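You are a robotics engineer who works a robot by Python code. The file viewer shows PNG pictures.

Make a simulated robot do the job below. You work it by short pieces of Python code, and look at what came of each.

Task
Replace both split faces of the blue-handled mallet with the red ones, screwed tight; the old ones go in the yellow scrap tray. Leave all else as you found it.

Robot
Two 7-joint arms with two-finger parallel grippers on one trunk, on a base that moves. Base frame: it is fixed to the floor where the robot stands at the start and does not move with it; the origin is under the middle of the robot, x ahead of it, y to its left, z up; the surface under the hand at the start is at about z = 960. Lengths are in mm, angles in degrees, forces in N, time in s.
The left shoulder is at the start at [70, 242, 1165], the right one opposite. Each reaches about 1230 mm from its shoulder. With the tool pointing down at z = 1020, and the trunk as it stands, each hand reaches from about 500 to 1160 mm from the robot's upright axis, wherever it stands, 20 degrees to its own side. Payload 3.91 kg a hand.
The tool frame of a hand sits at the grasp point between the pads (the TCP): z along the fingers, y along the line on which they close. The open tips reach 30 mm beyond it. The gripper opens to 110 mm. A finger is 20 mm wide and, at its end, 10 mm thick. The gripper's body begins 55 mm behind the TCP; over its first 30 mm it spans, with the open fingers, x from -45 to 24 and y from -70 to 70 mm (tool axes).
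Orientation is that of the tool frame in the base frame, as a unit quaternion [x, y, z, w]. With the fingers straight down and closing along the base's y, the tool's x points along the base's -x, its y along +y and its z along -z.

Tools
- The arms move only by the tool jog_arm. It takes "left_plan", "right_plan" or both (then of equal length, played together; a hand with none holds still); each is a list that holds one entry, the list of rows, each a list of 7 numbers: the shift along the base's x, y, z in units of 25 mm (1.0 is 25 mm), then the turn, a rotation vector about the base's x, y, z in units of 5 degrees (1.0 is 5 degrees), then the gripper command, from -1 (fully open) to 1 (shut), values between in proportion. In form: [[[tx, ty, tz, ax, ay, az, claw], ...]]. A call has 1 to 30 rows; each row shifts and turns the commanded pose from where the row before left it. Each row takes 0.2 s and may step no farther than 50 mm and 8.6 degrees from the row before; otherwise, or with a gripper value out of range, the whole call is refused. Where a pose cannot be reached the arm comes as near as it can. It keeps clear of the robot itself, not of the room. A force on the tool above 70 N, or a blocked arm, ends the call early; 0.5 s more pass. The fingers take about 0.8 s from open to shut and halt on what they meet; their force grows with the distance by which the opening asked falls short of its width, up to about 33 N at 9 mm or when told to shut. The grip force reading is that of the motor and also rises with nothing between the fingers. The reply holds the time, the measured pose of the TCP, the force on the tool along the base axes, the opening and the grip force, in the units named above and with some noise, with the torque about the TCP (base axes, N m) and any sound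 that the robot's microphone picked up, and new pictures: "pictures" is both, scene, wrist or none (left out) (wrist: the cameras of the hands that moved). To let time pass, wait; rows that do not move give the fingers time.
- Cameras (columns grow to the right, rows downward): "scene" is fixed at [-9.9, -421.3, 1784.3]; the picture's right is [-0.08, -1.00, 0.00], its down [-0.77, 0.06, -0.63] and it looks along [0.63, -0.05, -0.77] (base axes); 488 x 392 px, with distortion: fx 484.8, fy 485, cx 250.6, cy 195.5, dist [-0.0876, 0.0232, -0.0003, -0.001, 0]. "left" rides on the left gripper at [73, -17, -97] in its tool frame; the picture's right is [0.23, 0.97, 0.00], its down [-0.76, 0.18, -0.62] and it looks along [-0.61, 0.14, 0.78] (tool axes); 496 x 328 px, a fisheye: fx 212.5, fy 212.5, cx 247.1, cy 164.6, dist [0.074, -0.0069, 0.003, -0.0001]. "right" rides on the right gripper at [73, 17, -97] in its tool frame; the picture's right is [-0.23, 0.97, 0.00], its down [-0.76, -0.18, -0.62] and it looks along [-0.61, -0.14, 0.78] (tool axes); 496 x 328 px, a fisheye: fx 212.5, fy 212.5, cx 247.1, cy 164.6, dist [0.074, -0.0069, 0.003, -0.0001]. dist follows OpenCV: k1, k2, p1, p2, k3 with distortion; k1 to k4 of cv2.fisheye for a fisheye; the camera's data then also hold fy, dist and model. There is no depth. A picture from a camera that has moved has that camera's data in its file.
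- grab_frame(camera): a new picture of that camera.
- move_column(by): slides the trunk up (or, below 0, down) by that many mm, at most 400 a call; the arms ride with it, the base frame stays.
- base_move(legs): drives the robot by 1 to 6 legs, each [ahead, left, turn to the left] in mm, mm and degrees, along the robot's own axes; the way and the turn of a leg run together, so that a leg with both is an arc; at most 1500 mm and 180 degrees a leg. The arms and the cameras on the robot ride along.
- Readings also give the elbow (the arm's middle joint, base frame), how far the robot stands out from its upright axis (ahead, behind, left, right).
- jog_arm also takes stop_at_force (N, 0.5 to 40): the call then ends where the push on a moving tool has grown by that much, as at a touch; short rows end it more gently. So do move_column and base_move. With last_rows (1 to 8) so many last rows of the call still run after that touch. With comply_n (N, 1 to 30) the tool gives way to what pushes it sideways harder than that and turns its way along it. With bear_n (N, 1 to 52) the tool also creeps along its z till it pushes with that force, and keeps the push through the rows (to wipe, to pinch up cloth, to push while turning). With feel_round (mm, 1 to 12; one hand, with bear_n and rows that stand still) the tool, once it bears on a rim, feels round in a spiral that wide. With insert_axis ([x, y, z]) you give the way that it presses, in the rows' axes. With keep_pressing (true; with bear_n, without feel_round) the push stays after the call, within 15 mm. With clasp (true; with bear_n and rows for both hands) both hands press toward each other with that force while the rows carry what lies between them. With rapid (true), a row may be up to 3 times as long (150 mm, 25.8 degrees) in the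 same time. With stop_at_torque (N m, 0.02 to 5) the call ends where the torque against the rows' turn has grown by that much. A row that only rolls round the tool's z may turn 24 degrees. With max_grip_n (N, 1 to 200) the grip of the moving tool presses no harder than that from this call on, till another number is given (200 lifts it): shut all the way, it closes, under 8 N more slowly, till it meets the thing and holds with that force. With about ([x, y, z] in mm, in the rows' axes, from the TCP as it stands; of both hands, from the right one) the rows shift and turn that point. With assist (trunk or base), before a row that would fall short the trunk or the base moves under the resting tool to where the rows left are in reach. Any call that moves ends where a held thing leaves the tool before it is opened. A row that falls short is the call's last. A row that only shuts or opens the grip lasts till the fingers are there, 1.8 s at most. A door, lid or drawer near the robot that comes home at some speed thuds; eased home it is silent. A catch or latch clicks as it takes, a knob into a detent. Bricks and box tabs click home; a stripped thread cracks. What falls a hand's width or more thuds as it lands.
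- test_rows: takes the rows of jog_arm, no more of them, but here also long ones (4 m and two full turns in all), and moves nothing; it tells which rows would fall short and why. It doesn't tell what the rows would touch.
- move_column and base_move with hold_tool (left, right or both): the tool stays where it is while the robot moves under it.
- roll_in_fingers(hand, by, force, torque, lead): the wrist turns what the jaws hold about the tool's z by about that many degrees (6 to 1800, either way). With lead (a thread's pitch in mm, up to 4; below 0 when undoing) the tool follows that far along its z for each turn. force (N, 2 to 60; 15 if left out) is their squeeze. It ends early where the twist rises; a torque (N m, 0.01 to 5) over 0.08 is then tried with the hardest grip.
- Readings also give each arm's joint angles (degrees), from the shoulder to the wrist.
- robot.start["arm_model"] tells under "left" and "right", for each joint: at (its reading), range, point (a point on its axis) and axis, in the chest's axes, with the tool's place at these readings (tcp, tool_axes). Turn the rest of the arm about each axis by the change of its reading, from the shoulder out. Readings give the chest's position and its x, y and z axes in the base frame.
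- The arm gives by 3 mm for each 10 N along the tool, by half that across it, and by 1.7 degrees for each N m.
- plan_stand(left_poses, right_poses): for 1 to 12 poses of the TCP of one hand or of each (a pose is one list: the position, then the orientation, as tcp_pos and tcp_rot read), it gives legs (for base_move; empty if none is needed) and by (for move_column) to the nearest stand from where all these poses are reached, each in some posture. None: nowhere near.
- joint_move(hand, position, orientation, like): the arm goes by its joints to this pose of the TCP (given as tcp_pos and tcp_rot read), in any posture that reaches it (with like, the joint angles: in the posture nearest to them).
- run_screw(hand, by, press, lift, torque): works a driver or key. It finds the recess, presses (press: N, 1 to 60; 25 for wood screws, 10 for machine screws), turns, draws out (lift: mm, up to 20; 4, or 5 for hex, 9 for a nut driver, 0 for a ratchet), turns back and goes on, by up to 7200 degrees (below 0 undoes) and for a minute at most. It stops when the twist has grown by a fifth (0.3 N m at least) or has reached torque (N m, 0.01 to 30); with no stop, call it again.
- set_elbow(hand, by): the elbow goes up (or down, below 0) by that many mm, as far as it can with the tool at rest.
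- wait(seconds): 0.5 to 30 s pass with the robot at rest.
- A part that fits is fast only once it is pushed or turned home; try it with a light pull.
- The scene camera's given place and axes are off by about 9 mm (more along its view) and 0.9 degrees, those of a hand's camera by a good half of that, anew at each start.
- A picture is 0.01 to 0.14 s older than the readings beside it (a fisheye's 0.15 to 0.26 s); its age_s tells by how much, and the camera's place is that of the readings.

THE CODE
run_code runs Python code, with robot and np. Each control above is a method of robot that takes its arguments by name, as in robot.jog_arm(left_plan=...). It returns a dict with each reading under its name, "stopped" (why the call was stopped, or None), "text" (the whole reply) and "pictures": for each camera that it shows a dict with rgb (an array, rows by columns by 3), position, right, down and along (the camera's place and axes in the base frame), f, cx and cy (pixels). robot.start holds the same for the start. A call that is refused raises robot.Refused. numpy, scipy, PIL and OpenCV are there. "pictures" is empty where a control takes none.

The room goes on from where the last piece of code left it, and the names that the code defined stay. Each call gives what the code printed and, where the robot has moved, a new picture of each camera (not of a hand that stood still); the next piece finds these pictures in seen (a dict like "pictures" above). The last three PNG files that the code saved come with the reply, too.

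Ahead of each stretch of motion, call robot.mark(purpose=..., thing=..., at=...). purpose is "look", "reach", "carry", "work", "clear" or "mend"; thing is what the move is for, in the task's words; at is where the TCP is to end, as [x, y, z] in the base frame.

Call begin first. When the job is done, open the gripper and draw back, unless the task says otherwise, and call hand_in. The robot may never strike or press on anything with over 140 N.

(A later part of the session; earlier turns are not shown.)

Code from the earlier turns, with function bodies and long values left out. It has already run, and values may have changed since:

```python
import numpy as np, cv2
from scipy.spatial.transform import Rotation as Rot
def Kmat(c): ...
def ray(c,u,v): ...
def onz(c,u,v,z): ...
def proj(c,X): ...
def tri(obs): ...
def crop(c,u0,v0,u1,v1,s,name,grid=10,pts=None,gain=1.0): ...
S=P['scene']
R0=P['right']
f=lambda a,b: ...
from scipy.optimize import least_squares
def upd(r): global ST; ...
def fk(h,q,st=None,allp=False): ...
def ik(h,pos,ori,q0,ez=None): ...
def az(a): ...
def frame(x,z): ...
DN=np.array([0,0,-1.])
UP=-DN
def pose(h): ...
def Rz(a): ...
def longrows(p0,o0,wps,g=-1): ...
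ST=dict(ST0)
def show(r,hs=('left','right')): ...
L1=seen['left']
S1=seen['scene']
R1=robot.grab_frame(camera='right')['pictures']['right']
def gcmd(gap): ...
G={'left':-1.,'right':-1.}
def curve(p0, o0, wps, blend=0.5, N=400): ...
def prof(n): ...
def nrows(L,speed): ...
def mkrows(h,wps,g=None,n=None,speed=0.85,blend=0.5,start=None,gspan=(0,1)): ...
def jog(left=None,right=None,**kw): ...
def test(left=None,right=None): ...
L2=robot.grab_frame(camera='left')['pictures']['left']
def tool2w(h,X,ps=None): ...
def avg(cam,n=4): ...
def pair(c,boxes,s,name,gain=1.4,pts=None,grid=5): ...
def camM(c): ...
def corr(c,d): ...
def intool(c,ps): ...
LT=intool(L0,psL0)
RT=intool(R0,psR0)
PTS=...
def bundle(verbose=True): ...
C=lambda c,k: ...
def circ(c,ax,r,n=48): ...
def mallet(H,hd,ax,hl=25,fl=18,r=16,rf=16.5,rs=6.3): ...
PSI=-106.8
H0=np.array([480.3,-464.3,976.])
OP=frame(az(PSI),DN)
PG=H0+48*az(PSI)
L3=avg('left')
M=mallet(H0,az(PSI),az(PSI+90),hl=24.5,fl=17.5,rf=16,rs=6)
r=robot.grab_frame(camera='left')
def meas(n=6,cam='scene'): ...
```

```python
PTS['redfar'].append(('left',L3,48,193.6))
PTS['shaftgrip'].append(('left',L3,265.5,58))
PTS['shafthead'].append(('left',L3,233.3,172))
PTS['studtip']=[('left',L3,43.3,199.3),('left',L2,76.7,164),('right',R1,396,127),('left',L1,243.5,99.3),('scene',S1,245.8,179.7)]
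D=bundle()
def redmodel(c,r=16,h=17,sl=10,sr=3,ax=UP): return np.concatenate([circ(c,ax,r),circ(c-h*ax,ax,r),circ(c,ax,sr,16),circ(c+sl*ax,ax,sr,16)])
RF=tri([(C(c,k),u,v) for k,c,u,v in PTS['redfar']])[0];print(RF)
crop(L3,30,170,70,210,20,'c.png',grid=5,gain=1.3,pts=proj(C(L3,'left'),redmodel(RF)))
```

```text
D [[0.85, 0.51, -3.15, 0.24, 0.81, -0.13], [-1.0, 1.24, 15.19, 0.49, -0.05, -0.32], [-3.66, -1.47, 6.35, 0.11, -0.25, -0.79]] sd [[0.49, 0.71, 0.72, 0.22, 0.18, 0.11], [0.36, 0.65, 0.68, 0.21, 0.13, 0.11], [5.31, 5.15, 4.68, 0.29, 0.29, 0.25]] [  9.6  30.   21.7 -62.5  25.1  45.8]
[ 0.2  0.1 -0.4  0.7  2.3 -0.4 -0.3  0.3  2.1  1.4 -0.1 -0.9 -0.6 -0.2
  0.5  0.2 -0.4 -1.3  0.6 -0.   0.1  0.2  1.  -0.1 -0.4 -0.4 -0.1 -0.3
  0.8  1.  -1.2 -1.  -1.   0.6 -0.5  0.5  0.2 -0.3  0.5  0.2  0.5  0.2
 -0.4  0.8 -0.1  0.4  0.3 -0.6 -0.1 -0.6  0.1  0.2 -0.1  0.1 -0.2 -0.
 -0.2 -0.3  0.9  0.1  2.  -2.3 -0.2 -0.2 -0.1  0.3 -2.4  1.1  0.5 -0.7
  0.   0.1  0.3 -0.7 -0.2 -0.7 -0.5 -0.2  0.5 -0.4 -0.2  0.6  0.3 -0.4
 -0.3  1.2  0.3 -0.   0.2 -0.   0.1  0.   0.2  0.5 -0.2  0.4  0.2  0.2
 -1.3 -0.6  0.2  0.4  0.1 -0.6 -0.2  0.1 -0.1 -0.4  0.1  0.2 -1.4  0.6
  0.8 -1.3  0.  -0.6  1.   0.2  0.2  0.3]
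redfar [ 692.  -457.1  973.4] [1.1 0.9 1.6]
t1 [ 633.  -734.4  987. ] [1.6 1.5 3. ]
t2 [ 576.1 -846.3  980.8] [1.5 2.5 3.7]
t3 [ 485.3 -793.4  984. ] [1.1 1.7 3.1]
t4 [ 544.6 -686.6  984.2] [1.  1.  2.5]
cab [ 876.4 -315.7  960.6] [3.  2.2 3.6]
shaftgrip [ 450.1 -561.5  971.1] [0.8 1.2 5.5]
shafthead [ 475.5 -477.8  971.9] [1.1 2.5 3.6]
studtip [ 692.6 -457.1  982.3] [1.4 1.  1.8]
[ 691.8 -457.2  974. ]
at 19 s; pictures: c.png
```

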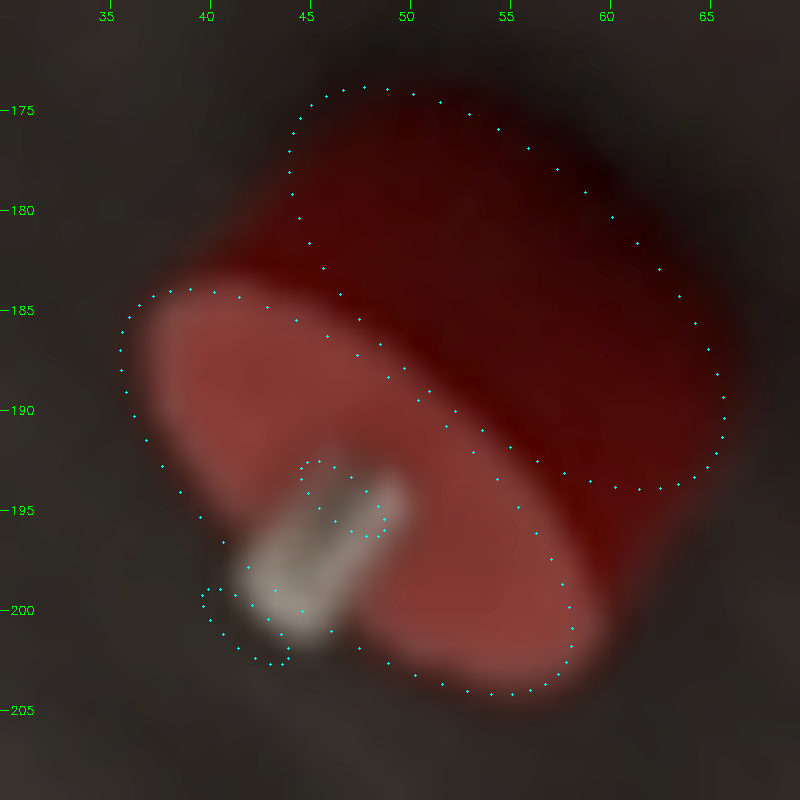

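```python
g=G['left']
r=jog(left=[[0,0,-.08,0,0,0,g]]*8,stop_at_force=2.5)
```

```text
t 20.4 stopped stopped in row 5 (left hand): the force on the tool changed by as much as was asked; the commanded pose now lies on the row's line, as far along as the tool got
left [ 466.4 -508.7  990.6] x [-0.287, -0.958, 0.0] z [-0.003, 0.0, -1.0] F [-0.5, -0.1, -0.1] M [-0.02, -0.02, -0.02] gap 35.8 gf 0.1 q [98.3, 3.5, -95.8, 96.4, -82.8, 83.6, 10.4] el [650.9, -37.8, 1237.2]
right [ 553.6 -695.6 1192.3] x [-1.0, -0.0, 0.006] z [-0.006, 0.008, -1.0] F [1.5, 0.8, -0.1] M [0.02, 0.01, 0.0] gap 110.1 gf 0.1 q [89.4, 53.5, -63.7, 94.2, -88.6, 115.5, -164.0] el [101.3, -773.9, 1174.8]
  | left joints allow a turn about the tool's z of: [180.0, -190.0]
  | stopped in row 5 (left hand): the force on the tool changed by as much as was asked; the commanded pose now lies on the row's line, as far along as the tool got
at 20 s; pictures: scene, left
```

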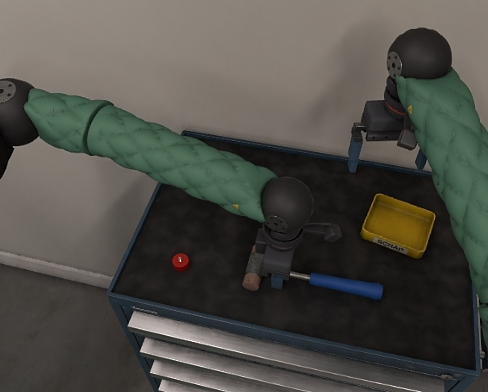

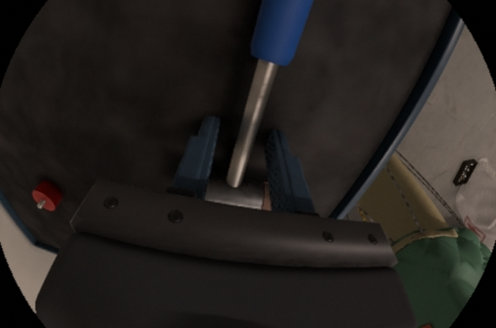

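```python
ZT=990.3
r=jog(left=[[0,0,.05,0,0,0,g],[0,0,0,0,0,0,1]],pictures='none')
PICK=pose('left');L4=avg('left')
robot.mark(purpose='carry',thing='blue-handled mallet',at=[466,-509,1062])
r=show(robot.move_column(by=70))
L5=avg('left')
pair(L4,[(L4,180,0,320,230),(L5,180,0,320,230)],5,'a.png',grid=10)
```

```text
t 21.3 stopped None
left [ 466.  -508.9  991.1] x [-0.287, -0.958, -0.002] z [-0.002, 0.003, -1.0] F [0.1, 0.1, 0.0] M [0.03, 0.0, -0.02] gap 10.1 gf 32.1 q [98.3, 3.5, -95.8, 96.4, -82.7, 83.6, 10.3] el [651.1, -37.8, 1236.6]
right [ 553.5 -695.5 1192.4] x [-1.0, -0.0, 0.006] z [-0.006, 0.008, -1.0] F [-0.2, -0.5, 0.9] M [0.01, -0.02, 0.01] gap 110.1 gf 0.0 q [89.4, 53.5, -63.7, 94.2, -88.6, 115.5, -164.0] el [101.3, -773.9, 1174.8]
  | left joints allow a turn about the tool's z of: [180.0, -190.0]
t 22.8 stopped None
left [ 467.  -509.7 1060.6] x [-0.287, -0.958, -0.003] z [0.0, 0.003, -1.0] F [-0.8, 0.2, -5.1] M [0.31, -0.12, 0.02] gap 10.2 gf 33.1 q [98.3, 3.5, -95.9, 96.5, -82.9, 83.7, 10.5] el [650.3, -43.3, 1307.7]
right [ 553.7 -696.1 1261. ] x [-1.0, -0.0, 0.006] z [-0.006, 0.008, -1.0] F [0.5, 0.3, -0.2] M [0.02, 0.01, 0.01] gap 110.1 gf 0.0 q [89.0, 53.6, -63.4, 94.5, -88.7, 115.5, -163.9] el [101.6, -773.2, 1245.6]
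at 23 s; pictures: scene, right, left, a.png
```

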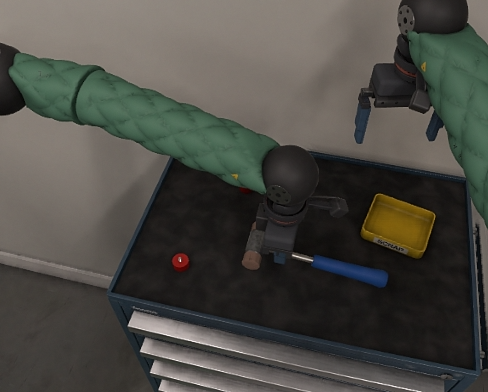

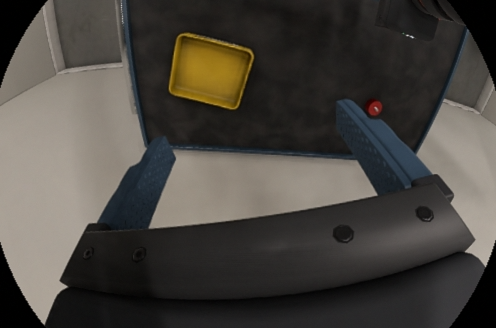

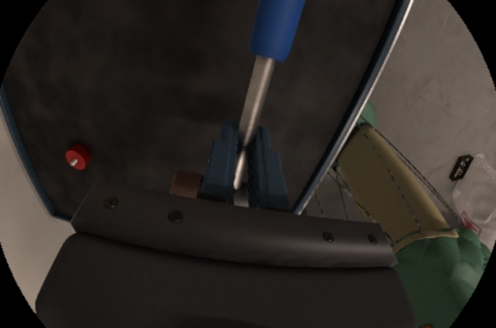

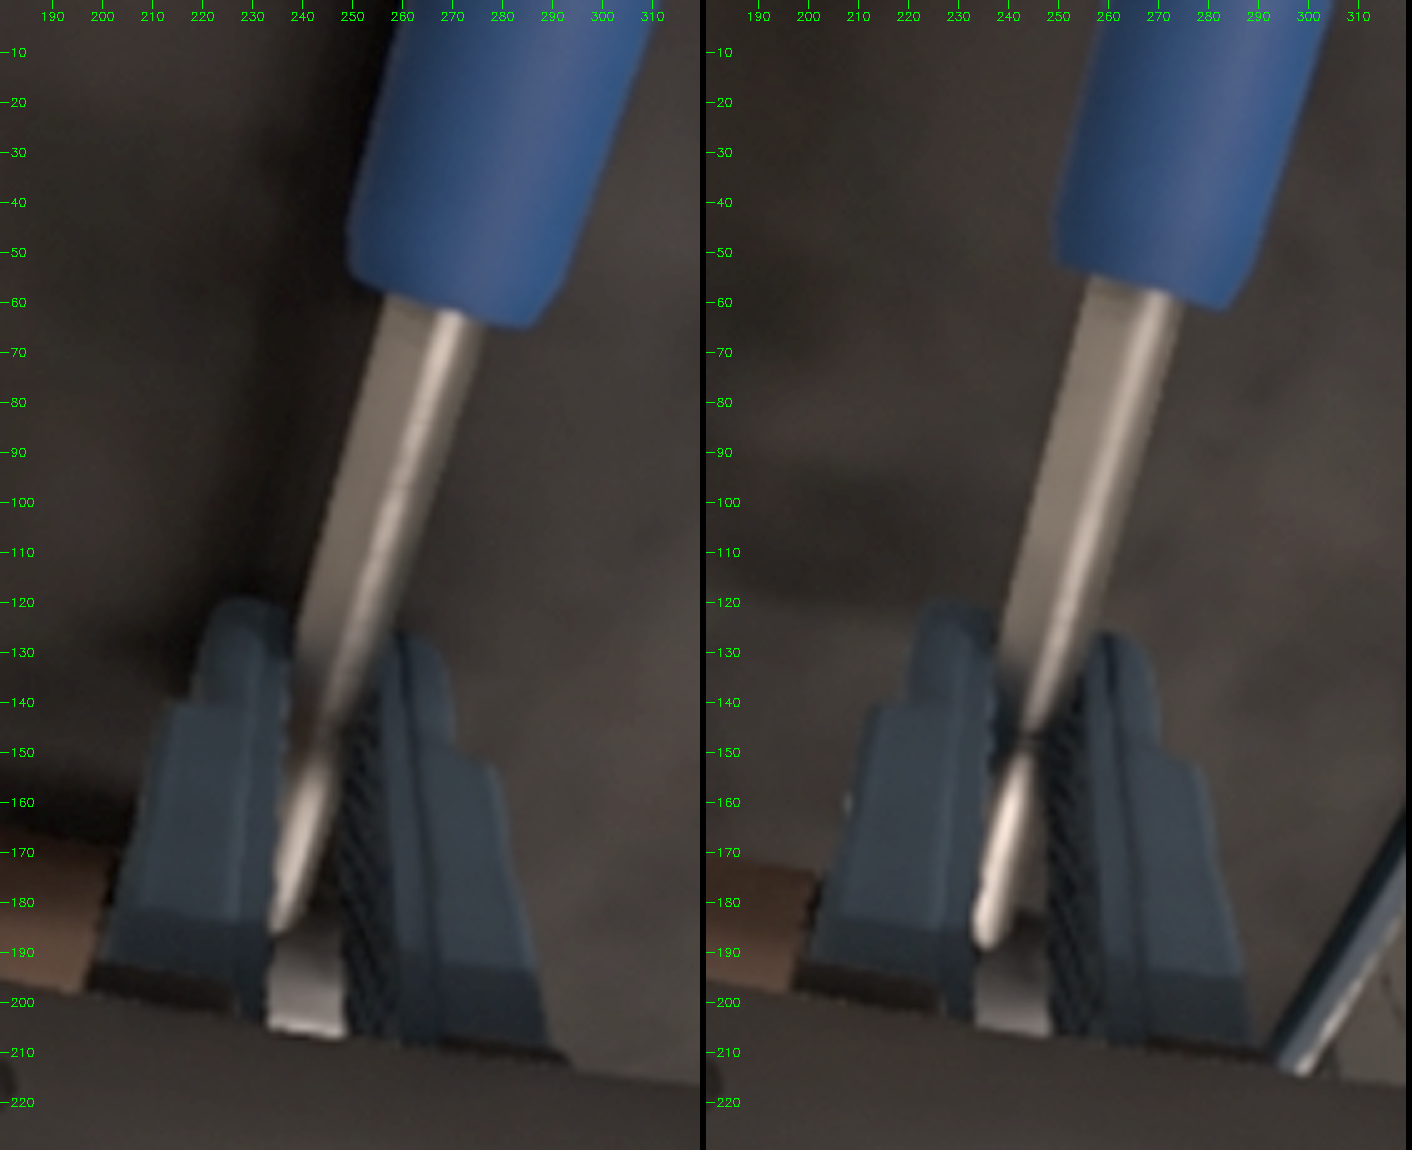

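```python
LTc=corr(LT,D['left']);RTc=corr(RT,D['right'])
def mallet_t(pitch,d=48,z0=15,**k):
    hd=np.array([np.cos(np.radians(pitch)),0,np.sin(np.radians(pitch))]);H=np.array([0,0,z0])-d*hd
    return mallet(H,hd,np.array([0,1.,0]),hl=24.5,fl=17.5,rf=16,rs=6)
S5=seen['scene'];ps5=pose('left')
for p in(0,4,8,12):
    hd=np.array([np.cos(np.radians(p)),0,np.sin(np.radians(p))])
    X=np.array([[0,0,15]+hd*s for s in(-32,55,192)])
    print(p,proj(LTc,X[:2]).tolist(),proj(C(S5,'scene'),tool2w('left',X)).round(1).tolist())
print(proj(C(S5,'scene'),tool2w('left',np.array([[55,0,15],[192,0,15]]),PICK)))
pair(S5,[(S,230,220,400,310),(S5,230,220,400,310)],4,'a.png',grid=10)
```

```text
0 [[232.90913039543528, 181.8716777672028], [266.5247764273478, 62.31503980097432]] [[264.9, 246.3], [312.6, 255.6], [389.4, 270.5]]
4 [[232.80993524115414, 183.87641922315743], [265.8043963246171, 61.17261723732142]] [[265.0, 245.7], [312.3, 256.8], [387.4, 274.3]]
8 [[232.75153060556647, 185.76457968735846], [264.9996570056442, 60.55728288546638]] [[265.2, 245.0], [311.8, 257.9], [384.9, 277.9]]
12 [[232.7354411772662, 187.52582852848388], [264.12322222505475, 60.42659269141761]] [[265.4, 244.4], [311.2, 258.9], [382.0, 281.2]]
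[[308.4 275.8]
 [380.5 290. ]]
at 23 s; pictures: a.png
```

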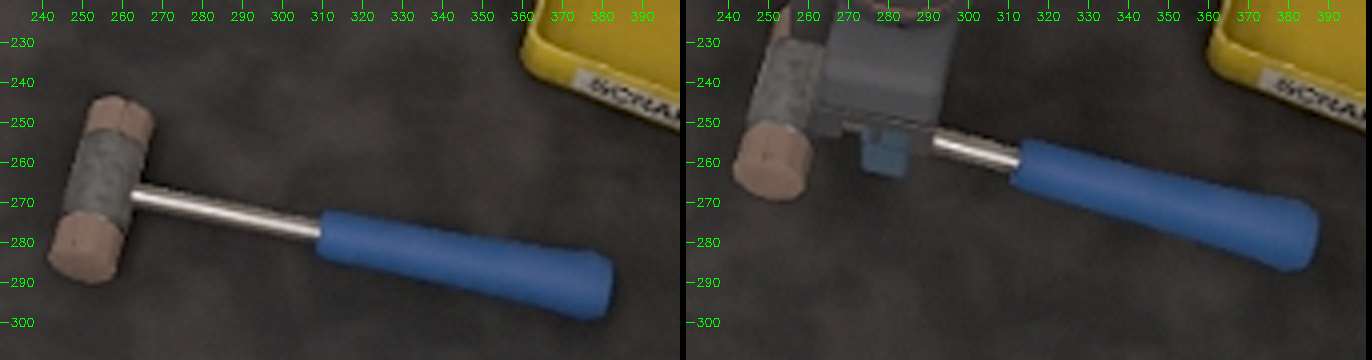

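```python
AL=PSI
def oL(pitch,roll,al=None):
    al=AL if al is None else al
    a=az(al);p=np.radians(pitch);z=DN*np.cos(p)+a*np.sin(p);x=a*np.cos(p)+UP*np.sin(p)
    return frame(x,z)@Rz(roll)
OA=oL(90,90);OB=oL(90,-90);print(OA.T.round(2).tolist(),OB.T.round(2).tolist())
HT=np.array([-47.6,0,9.]);W=np.array([520,-500,1085.])
PA=W-OA@HT;PB=W-OB@HT;print(PA,PB)
p0,o0=pose('left')
wl=[(p0+(PA-p0)*s,oL(90*s,90*s)) for s in np.linspace(0,1,9)[1:]]
rl=mkrows('left',wl,blend=0,speed=.85);n=len(rl)
OR=frame(az(75),DN)
rr=mkrows('right',[(W+[0,0,135],OR)],g=gcmd(56),n=n)
print(n,np.abs(np.array(rr)).max(0));test(rl,rr)
```

```text
[[-0.96, 0.29, 0.0], [-0.0, 0.0, -1.0], [-0.29, -0.96, -0.0]] [[0.96, -0.29, 0.0], [-0.0, 0.0, 1.0], [-0.29, -0.96, -0.0]]
[ 477.  -477.6 1085. ] [ 568.2 -505.1 1085. ]
21 [0.1 0.4 0.1 0.  0.  1.2 1. ]
test: every row is in reach
at 23 s; pictures: scene
```

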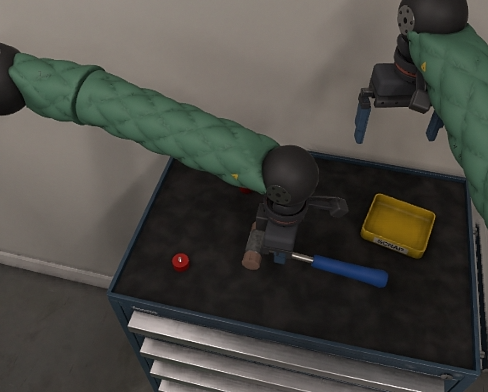

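```python
robot.mark(purpose='reach',thing='first split face',at=(W+[0,0,57]).tolist())
r=jog(rl,rr)
R6=avg('right');L6=avg('left');S6=avg('scene')
def mallet_w(pitch,ps=None,**k): return tool2w('left',mallet_t(pitch,**k),ps)
crop(R6,150,40,400,240,5,'a.png',gain=1.3,pts=proj(C(R6,'right'),mallet_w(7)))
crop(L6,130,0,360,240,4,'b.png',gain=1.3,pts=proj(LTc,mallet_t(7)))
```

```text
t 28.1 stopped None
left [ 478.7 -475.9 1087.1] x [-0.956, 0.294, 0.003] z [-0.294, -0.956, 0.0] F [-0.4, 0.7, -4.3] M [0.01, -0.32, 0.03] gap 10.2 gf 32.6 q [65.5, 26.7, -79.6, 116.1, -136.3, 8.9, -64.6] el [671.0, 188.4, 1030.9]
right [ 518.7 -498.1 1221.3] x [0.258, 0.966, -0.001] z [-0.006, 0.001, -1.0] F [0.5, -0.7, -0.5] M [-0.03, 0.01, -0.02] gap 55.7 gf 0.0 q [103.0, 52.6, -84.6, 114.5, -76.4, 101.0, -36.4] el [104.1, -765.3, 1317.0]
  | left joints allow a turn about the tool's z of: [140.0, -290.0]
  | right joints allow a turn about the tool's z of: [210.0, -130.0]
at 28 s; pictures: scene, right, left, a.png, b.png
```

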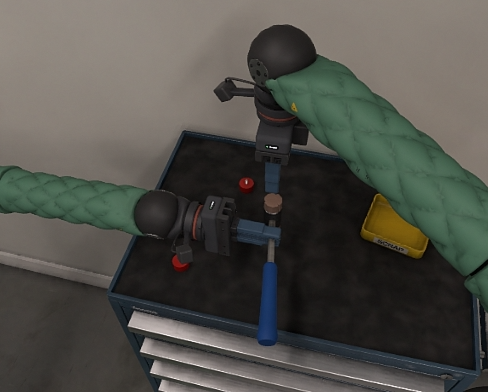

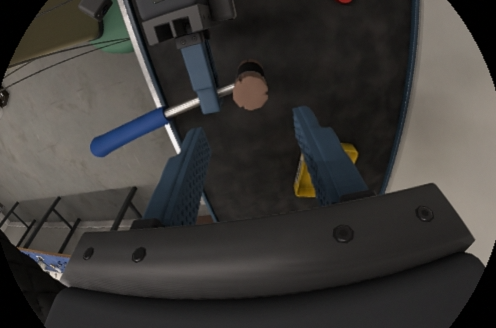

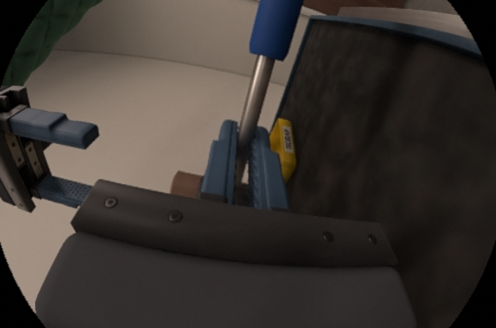

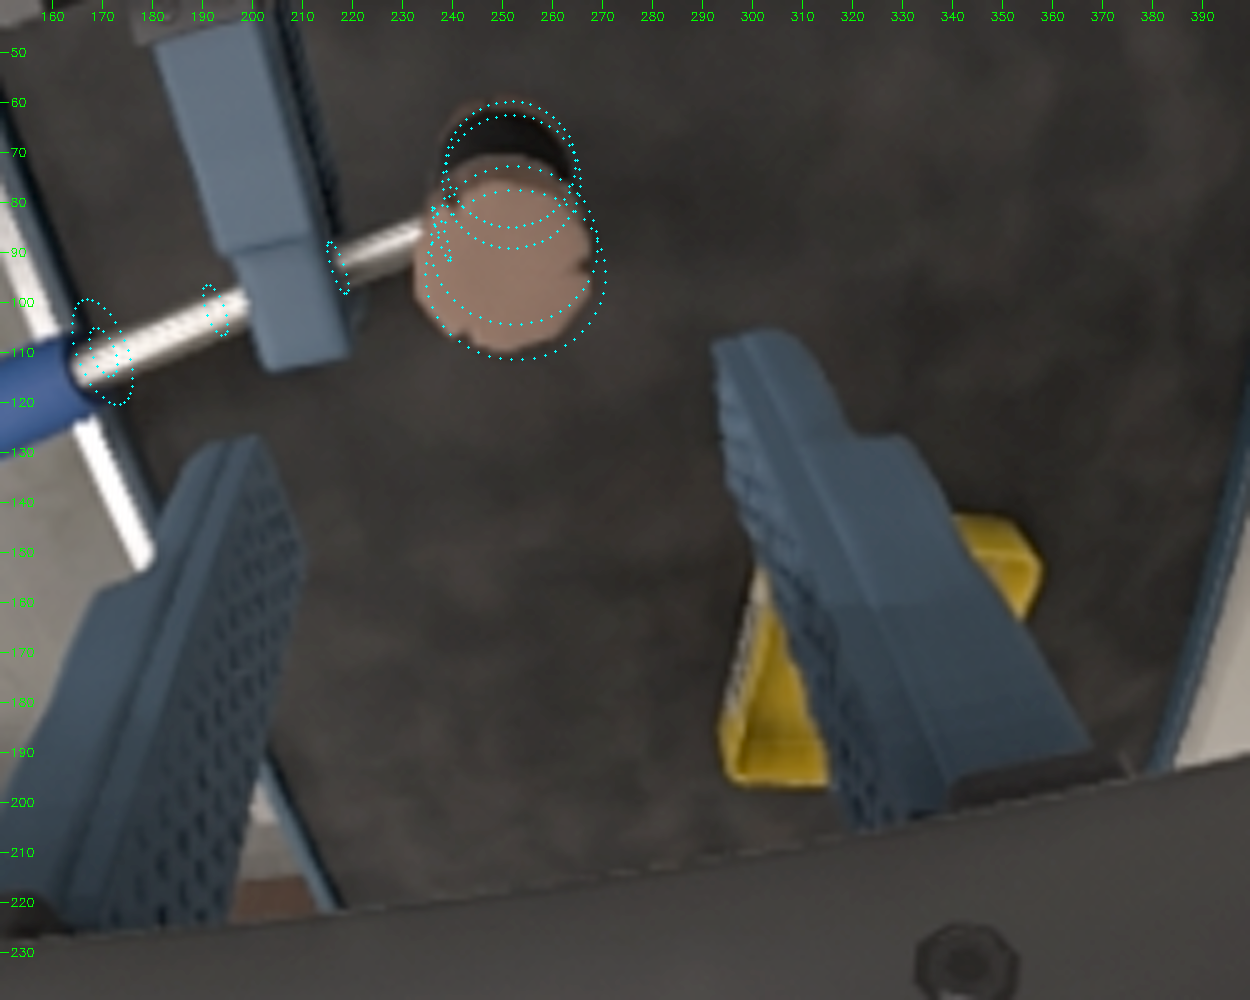

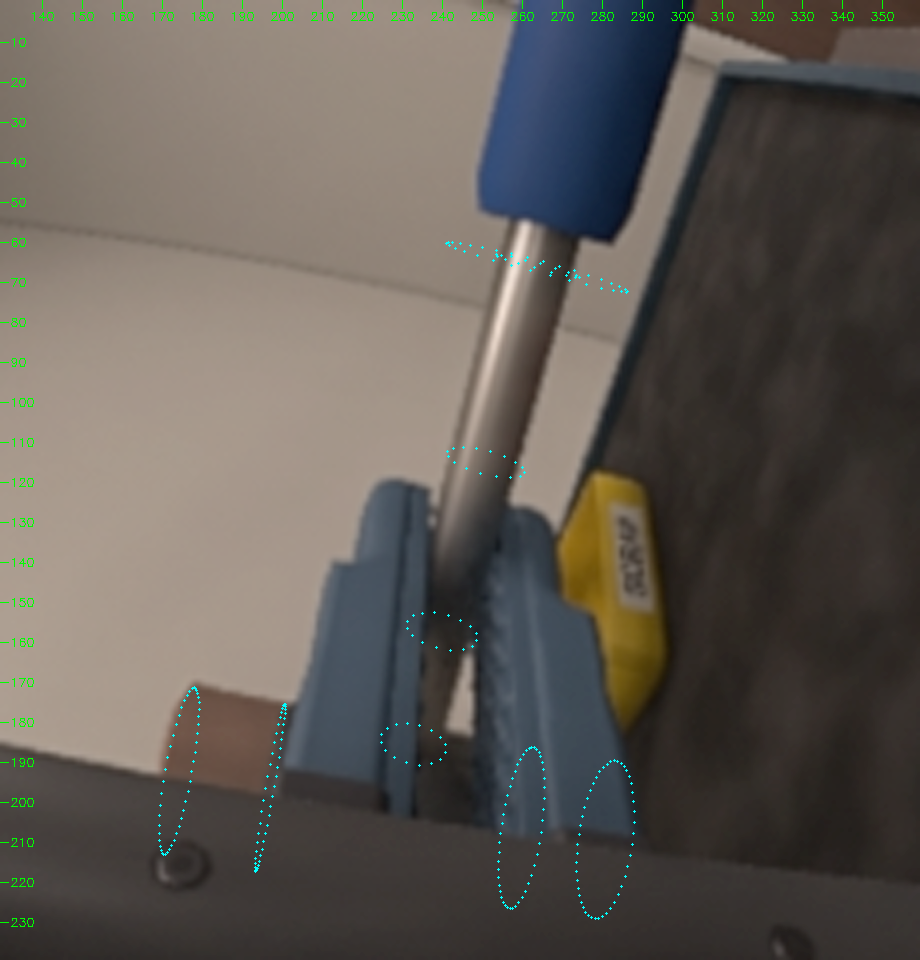

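```python
def fitcirc(c,uv,z,r=None):
    X=np.array([onz(c,u,v,z) for u,v in uv])[:,:2]
    s=least_squares(lambda p:np.linalg.norm(X-p[:2],axis=1)-(r or p[2]),[*X.mean(0),16.]);return s.x,np.abs(s.fun).max()
def edgepts(c,cen,rad,score,angs=range(0,360,10),w=4):
    from scipy.ndimage import map_coordinates,gaussian_filter
    Sx=gaussian_filter(score(c['rgb'].astype(float)),.5);out=[]
    for a in angs:
        t=np.arange(rad-w,rad+w,.1);u=cen[0]+t*np.cos(np.radians(a));v=cen[1]+t*np.sin(np.radians(a))
        pr=map_coordinates(Sx,[v,u],order=3);i=np.argmin(np.gradient(pr));out.append((u[i],v[i]))
    return np.array(out)
E=edgepts(R6,(250.5,92.5),17.3,lambda a:a[...,0],angs=[a for a in range(-30,200,10) if not(-12<a<12 or 105<a<130)]+[240,250,260,270,280,290],w=2.5)
ztop=pose('left')[0][2]+42
print(fitcirc(C(R6,'right'),E,ztop),tool2w('left',HT))
crop(R6,222,55,282,120,14,'a.png',gain=1.5,pts=E,grid=5)
```

```text
(array([ 520.4, -496.2,   15.7]), np.float64(0.5969381258839341)) [[ 521.6 -498.5 1087. ]]
at 28 s; pictures: a.png
```

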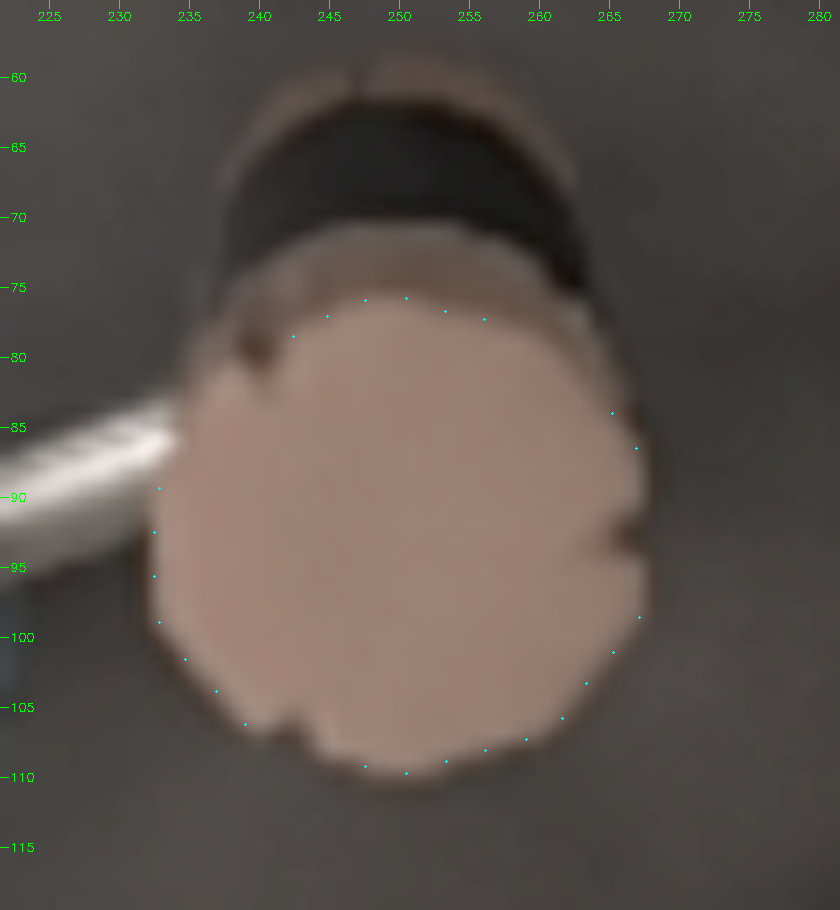

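```python
PF=np.array([520.5,-496.5,1144.5])
robot.mark(purpose='reach',thing='first split face',at=PF.tolist())
r=jog(right=mkrows('right',[(PF+[0,0,40],OR),(PF,OR)],g=gcmd(46),speed=.5))
R7=avg('right');L7=avg('left');ps7=pose('right')
H=np.array([520.4,-496.2,1087.])
def head_w(H,ax=UP,faces=(-1,1)): return np.concatenate([circ(H+s*24.5*ax,ax,15.7) for s in(-1,1)]+[circ(H+s*42*ax,ax,15.7) for s in faces])
crop(R7,190,70,320,200,8,'a.png',gain=1.4,pts=proj(C(R7,'right'),head_w(H)))
fp=np.array([[x,y,30] for x in(-9.6,9.6) for y in(-23,23)])
crop(L7,100,100,240,220,8,'b.png',gain=1.4,pts=proj(C(L7,'left'),np.concatenate([tool2w('right',fp),head_w(H)])))
```

```text
t 29.4 stopped None
left [ 478.7 -476.  1087.2] x [-0.956, 0.294, 0.003] z [-0.294, -0.956, 0.0] F [0.2, 0.2, -5.1] M [0.04, -0.32, -0.02] gap 10.2 gf 32.3 q [65.6, 26.7, -79.6, 116.1, -136.3, 9.0, -64.5] el [671.0, 188.4, 1030.9]
right [ 520.3 -496.3 1146.2] x [0.259, 0.966, -0.006] z [-0.001, -0.006, -1.0] F [0.6, -1.1, 0.1] M [-0.01, 0.0, -0.01] gap 45.7 gf 0.1 q [98.6, 53.6, -87.6, 116.9, -82.0, 96.1, -36.2] el [105.0, -772.2, 1285.3]
  | right joints allow a turn about the tool's z of: [210.0, -130.0]
at 29 s; pictures: scene, right, a.png, b.png
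```

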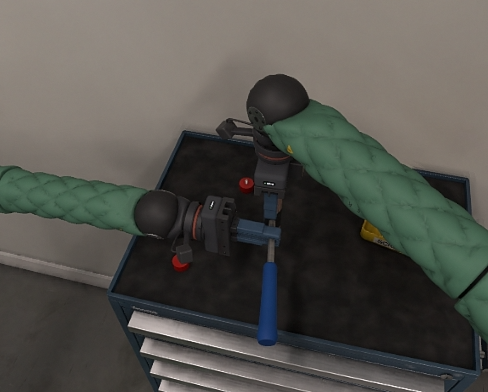

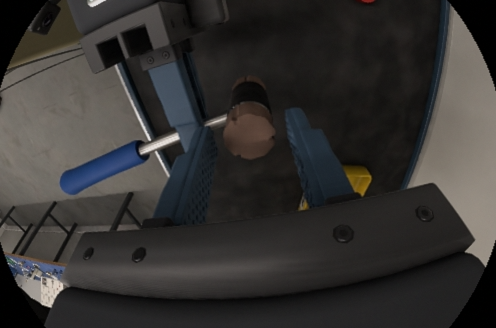

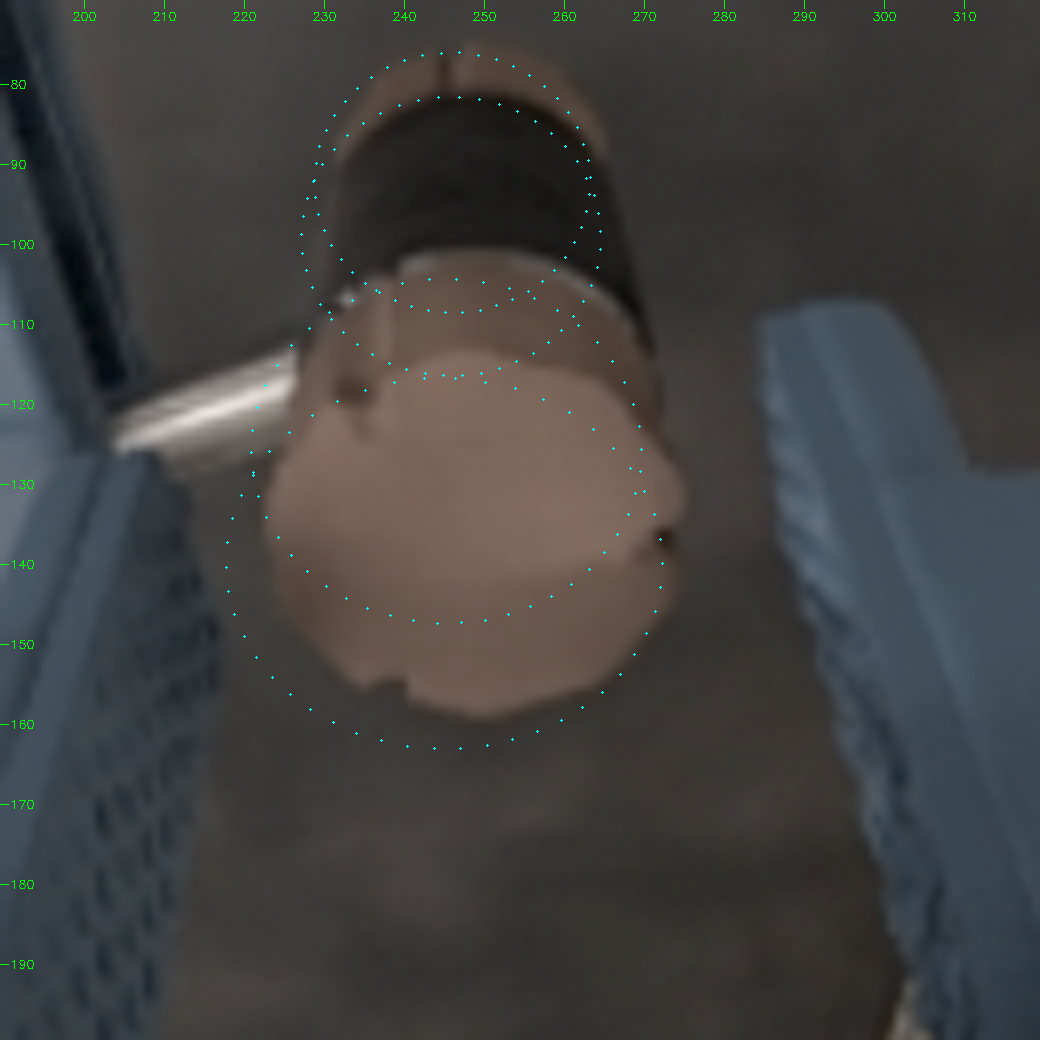

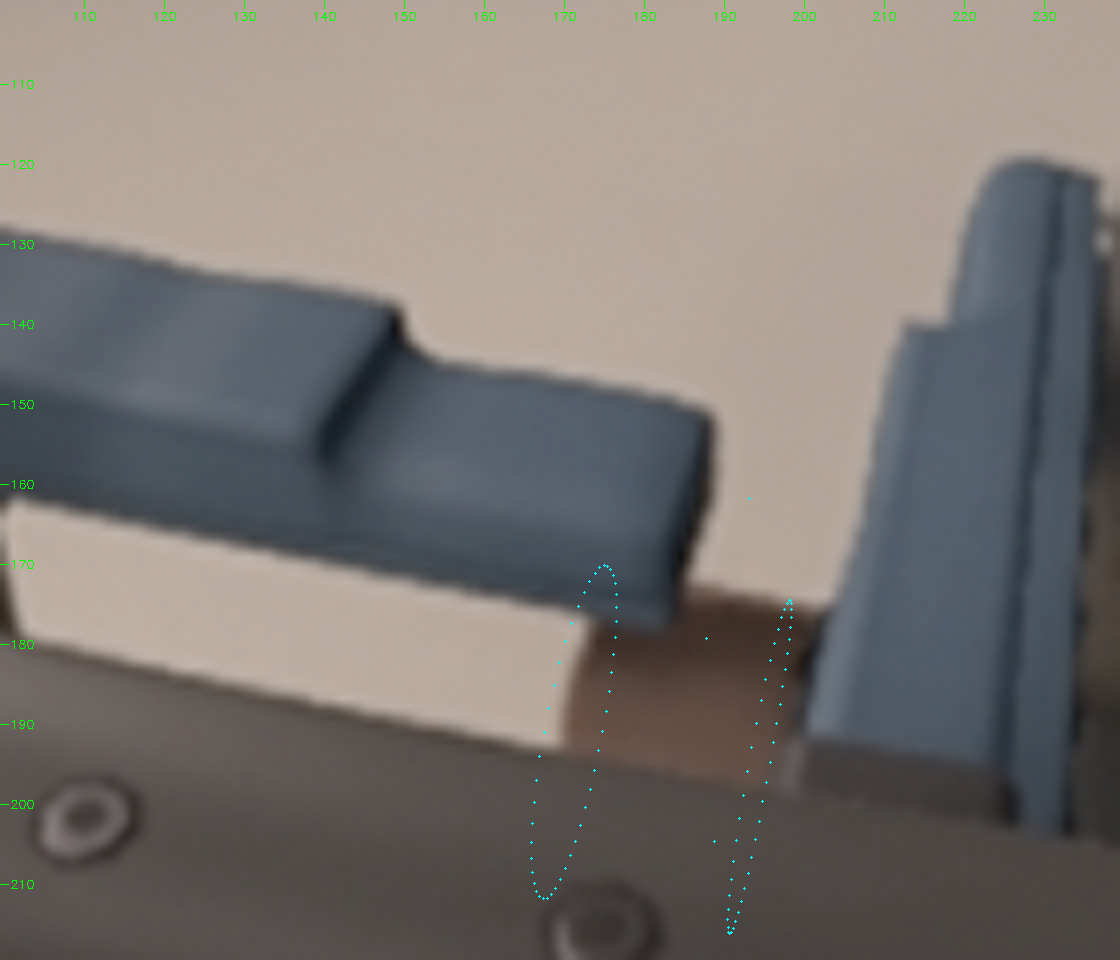

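```python
def onplane(c,u,v,p,n):
    o,d=ray(c,u,v);return o+d*((np.array(p)-o)@n)/(d@n)
def camw(h,ps=None):
    p,o=ps or pose(h);T=LTc if h=='left' else RTc;d=dict(T);d['position']=p+o@T['position']
    for k in('right','down','along'): d[k]=o@T[k]
    return d
print('RTc',RTc['position'],'LTc',LTc['position'])
print(intool(R7,ps7)['position'],intool(L7,pose('left'))['position'])
E7=edgepts(R7,(248.7,135.8),24.3,lambda a:a[...,0],angs=[a for a in range(-30,200,10) if not(-8<a<8 or 105<a<125)]+[250,260,270,280,290],w=3.5)
for z in(17,19,21,23,25): print('R7 tool z',z,fitcirc(RTc,E7,z))
for z in(92,94,96,98,100): print('R6 tool z',z,fitcirc(RTc,E,z))
# left camera: right finger tip and face edges, in the left tool frame
print('tip',onplane(LTc,183,178,[-24.6,0,0],np.array([1,0,0.])),onplane(LTc,188.5,151,[-14.6,0,0],np.array([1,0,0.])))
for u,v in((170.3,188),(197,195),(200.5,177)):
    o,d=ray(LTc,u,v);t=np.linspace(100,220,1200);X=o+np.outer(t,d);dd=np.hypot(X[:,0]+47.6,X[:,2]-9);i=np.argmax(dd<15.7) if (dd<15.7).any() else np.argmin(dd);print(u,v,X[i],dd[i])
crop(R7,210,70,290,170,10,'a.png',gain=1.5,pts=E7,grid=5)
```

```text
RTc [ 62.9  13.6 -86.5] LTc [  74.3  -16.5 -100.1]
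[ 72.8  19.4 -98. ] [ 72.4 -14.7 -97.1]
R7 tool z 17 (array([ 2.5, -0. , 14.6]), np.float64(2.7354526763891034))
R7 tool z 19 (array([ 1.4, -0.3, 14.9]), np.float64(2.7883111116390324))
R7 tool z 21 (array([ 0.2, -0.6, 15.2]), np.float64(2.841169548092891))
R7 tool z 23 (array([-0.9, -0.8, 15.4]), np.float64(2.894027963692661))
R7 tool z 25 (array([-2.1, -1.1, 15.7]), np.float64(2.946886402355542))
R6 tool z 92 (array([ 2.5,  1.3, 15.3]), np.float64(0.5813450291163207))
R6 tool z 94 (array([ 1.8,  1.2, 15.5]), np.float64(0.5878586463245767))
R6 tool z 96 (array([ 1.1,  1.1, 15.7]), np.float64(0.5943722790737045))
R6 tool z 98 (array([ 0.4,  0.9, 15.9]), np.float64(0.6008859188574665))
R6 tool z 100 (array([-0.3,  0.8, 16. ]), np.float64(0.6073995522671432))
tip [-24.6 -34.7   2.2] [-14.6 -35.2  19.2]
170.3 188 [-34.5 -42.9   0.4] 15.66896971160603
197 195 [-35.4 -23.9  -0.8] 15.662635224431849
200.5 177 [-33.3 -24.1  15.5] 15.696014282171845
at 29 s; pictures: a.png
```

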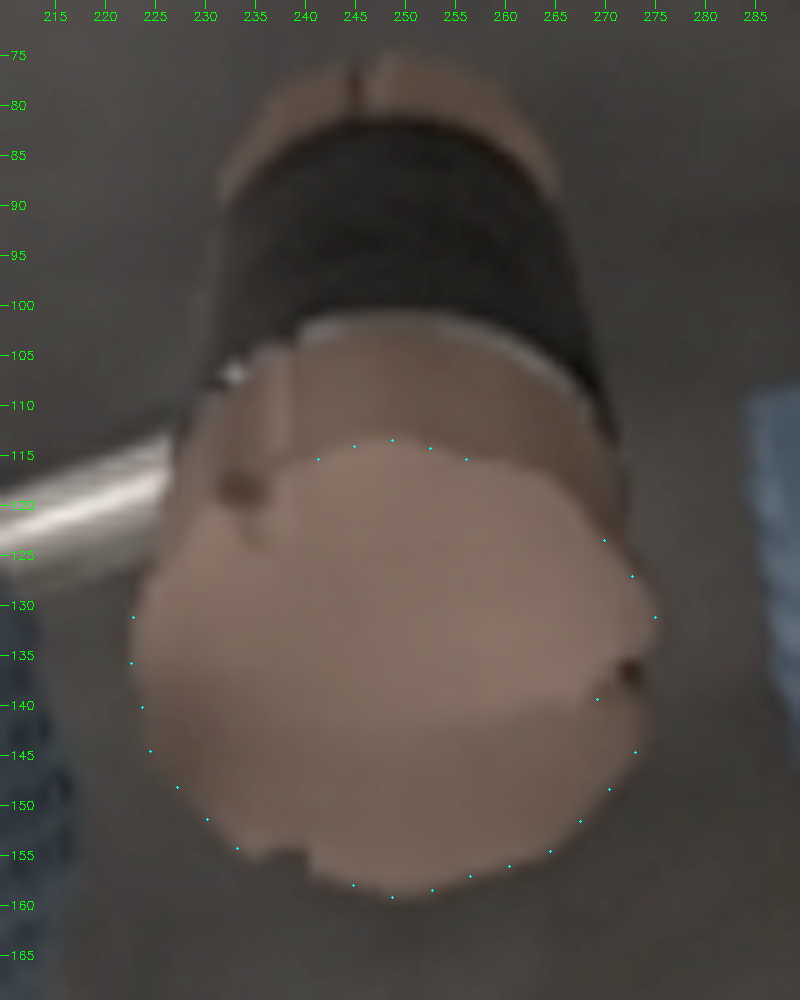

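```python
g=G['right']
r=jog(right=[[0,0,-.15,0,0,0,g],[0,0,-.15,0,0,0,g],[0,0,0,0,0,0,1],[0,0,0,0,0,0,1],[0,0,0,0,0,0,1]],pictures='none')
print(r['text'])
R8=avg('right');L8=avg('left')
pair(R8,[(R8,190,70,320,200),(L8,110,100,240,230)],5,'a.png',grid=10)
```

```text
t 31.1 stopped None
left [ 478.9 -476.3 1087.2] x [-0.957, 0.291, 0.003] z [-0.291, -0.957, 0.002] F [0.6, -0.3, -4.5] M [0.05, -0.28, 0.02] gap 10.2 gf 33.4 q [65.6, 26.6, -79.6, 116.1, -136.2, 9.1, -64.5] el [669.0, 186.2, 1030.2]
right [ 520.  -495.7 1137.6] x [0.261, 0.965, -0.002] z [-0.002, -0.001, -1.0] F [-0.5, 0.8, 0.6] M [0.04, 0.04, -0.06] gap 31.3 gf 32.7 q [97.9, 53.6, -87.7, 117.0, -82.4, 95.5, -36.0] el [99.9, -768.1, 1280.9]
  | left_mean force: [1.05, -1.24, -4.39]
  | right_mean force: [-0.87, 1.4, 0.0]
  | right joints allow a turn about the tool's z of: [210.0, -130.0]
t: 31.1
left_tcp_pos: [478.9, -476.3, 1087.2]
left_tcp_rot: [-0.103, -0.699, 0.7, 0.105]
left_contact_force: [0.6, -0.3, -4.5]
left_mean force: [1.05, -1.24, -4.39]
left_moment: [0.05, -0.28, 0.02]
left_finger_gap: 10.2
left_grip_force: 33.4
left_joint angles: [65.6, 26.6, -79.6, 116.1, -136.2, 9.1, -64.5]
left_elbow: [669.0, 186.2, 1030.2]
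right_tcp_pos: [520.0, -495.7, 1137.6]
right_tcp_rot: [0.794, 0.608, -0.001, 0.0]
right_contact_force: [-0.5, 0.8, 0.6]
right_mean force: [-0.87, 1.4, 0.0]
right_moment: [0.04, 0.04, -0.06]
right_finger_gap: 31.3
right_grip_force: 32.7
right_joint angles: [97.9, 53.6, -87.7, 117.0, -82.4, 95.5, -36.0]
right_elbow: [99.9, -768.1, 1280.9]
right joints allow a turn about the tool's z of: [210.0, -130.0]
trunk travel left (down, up): [-678.0, 262.0]
robot x, y, heading: [-0.8, 2.8, -25.0]
stands out: [741.0, 270.0, 530.0, 740.0]
chest position: [8.8, -6.7, 1230.9]
chest axes: [[0.9067, -0.4217, -0.0099], [0.4218, 0.9067, 0.0022], [0.008, -0.0062, 0.9999]]
at 31 s; pictures: scene, right, a.png
```

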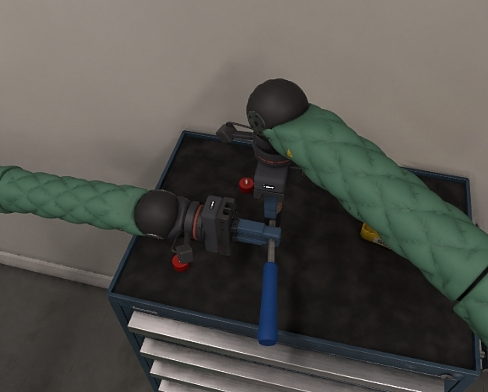

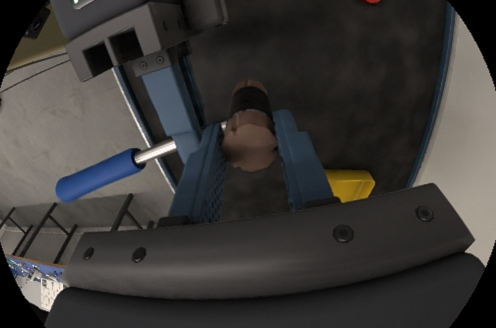

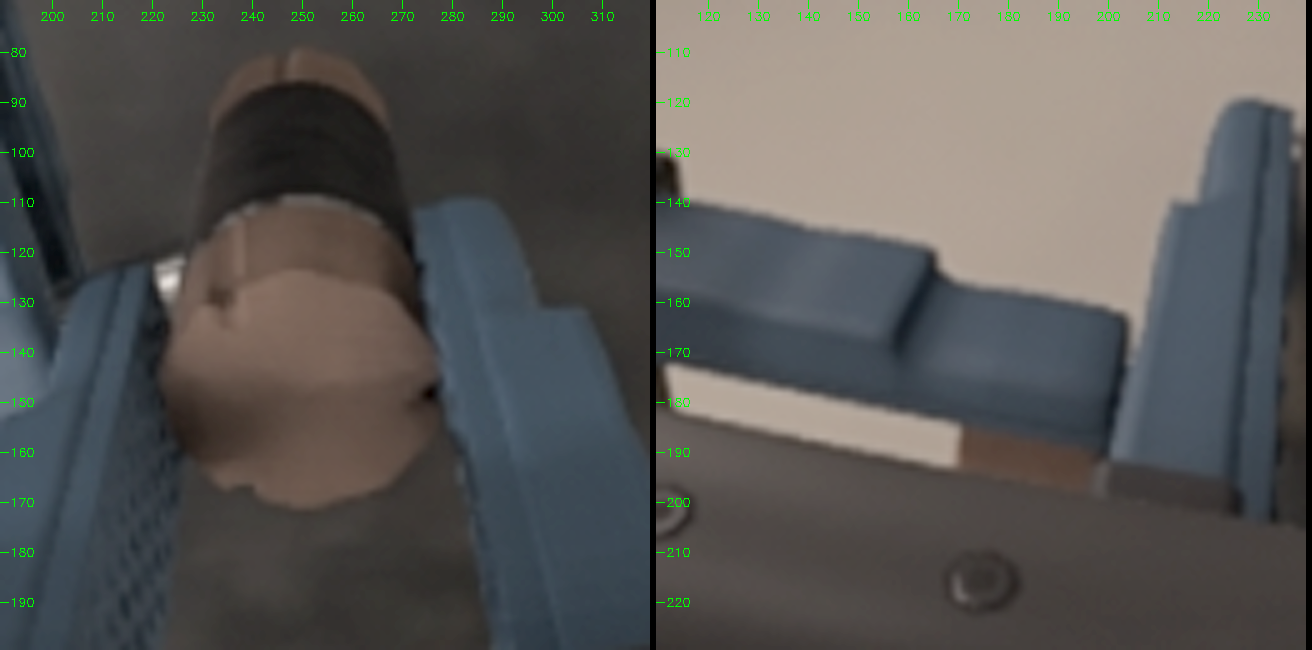

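```python
print('tip',onplane(LTc,199,189,[-32,0,0],np.array([1,0,0.])),onplane(LTc,203.5,163,[-22,0,0],np.array([1,0,0.])))
crop(L8,160,150,220,210,16,'a.png',gain=1.8,grid=5,pts=proj(LTc,np.concatenate([circ([-47.6,y,9],[0,1,0],15.7) for y in(-24,-42.5)]+[np.array([[-32,y,z] for y in(-24,-26,-28) for z in (-.6,)])])))
crop(R8,210,75,300,180,10,'b.png',gain=1.6,grid=5,pts=proj(RTc,np.concatenate([circ([0,0,z],[0,0,1],15.7) for z in(14,32,80,98)])))
```

```text
tip [-32.  -23.2   2. ] [-22.  -23.6  18.3]
at 31 s; pictures: a.png, b.png
```

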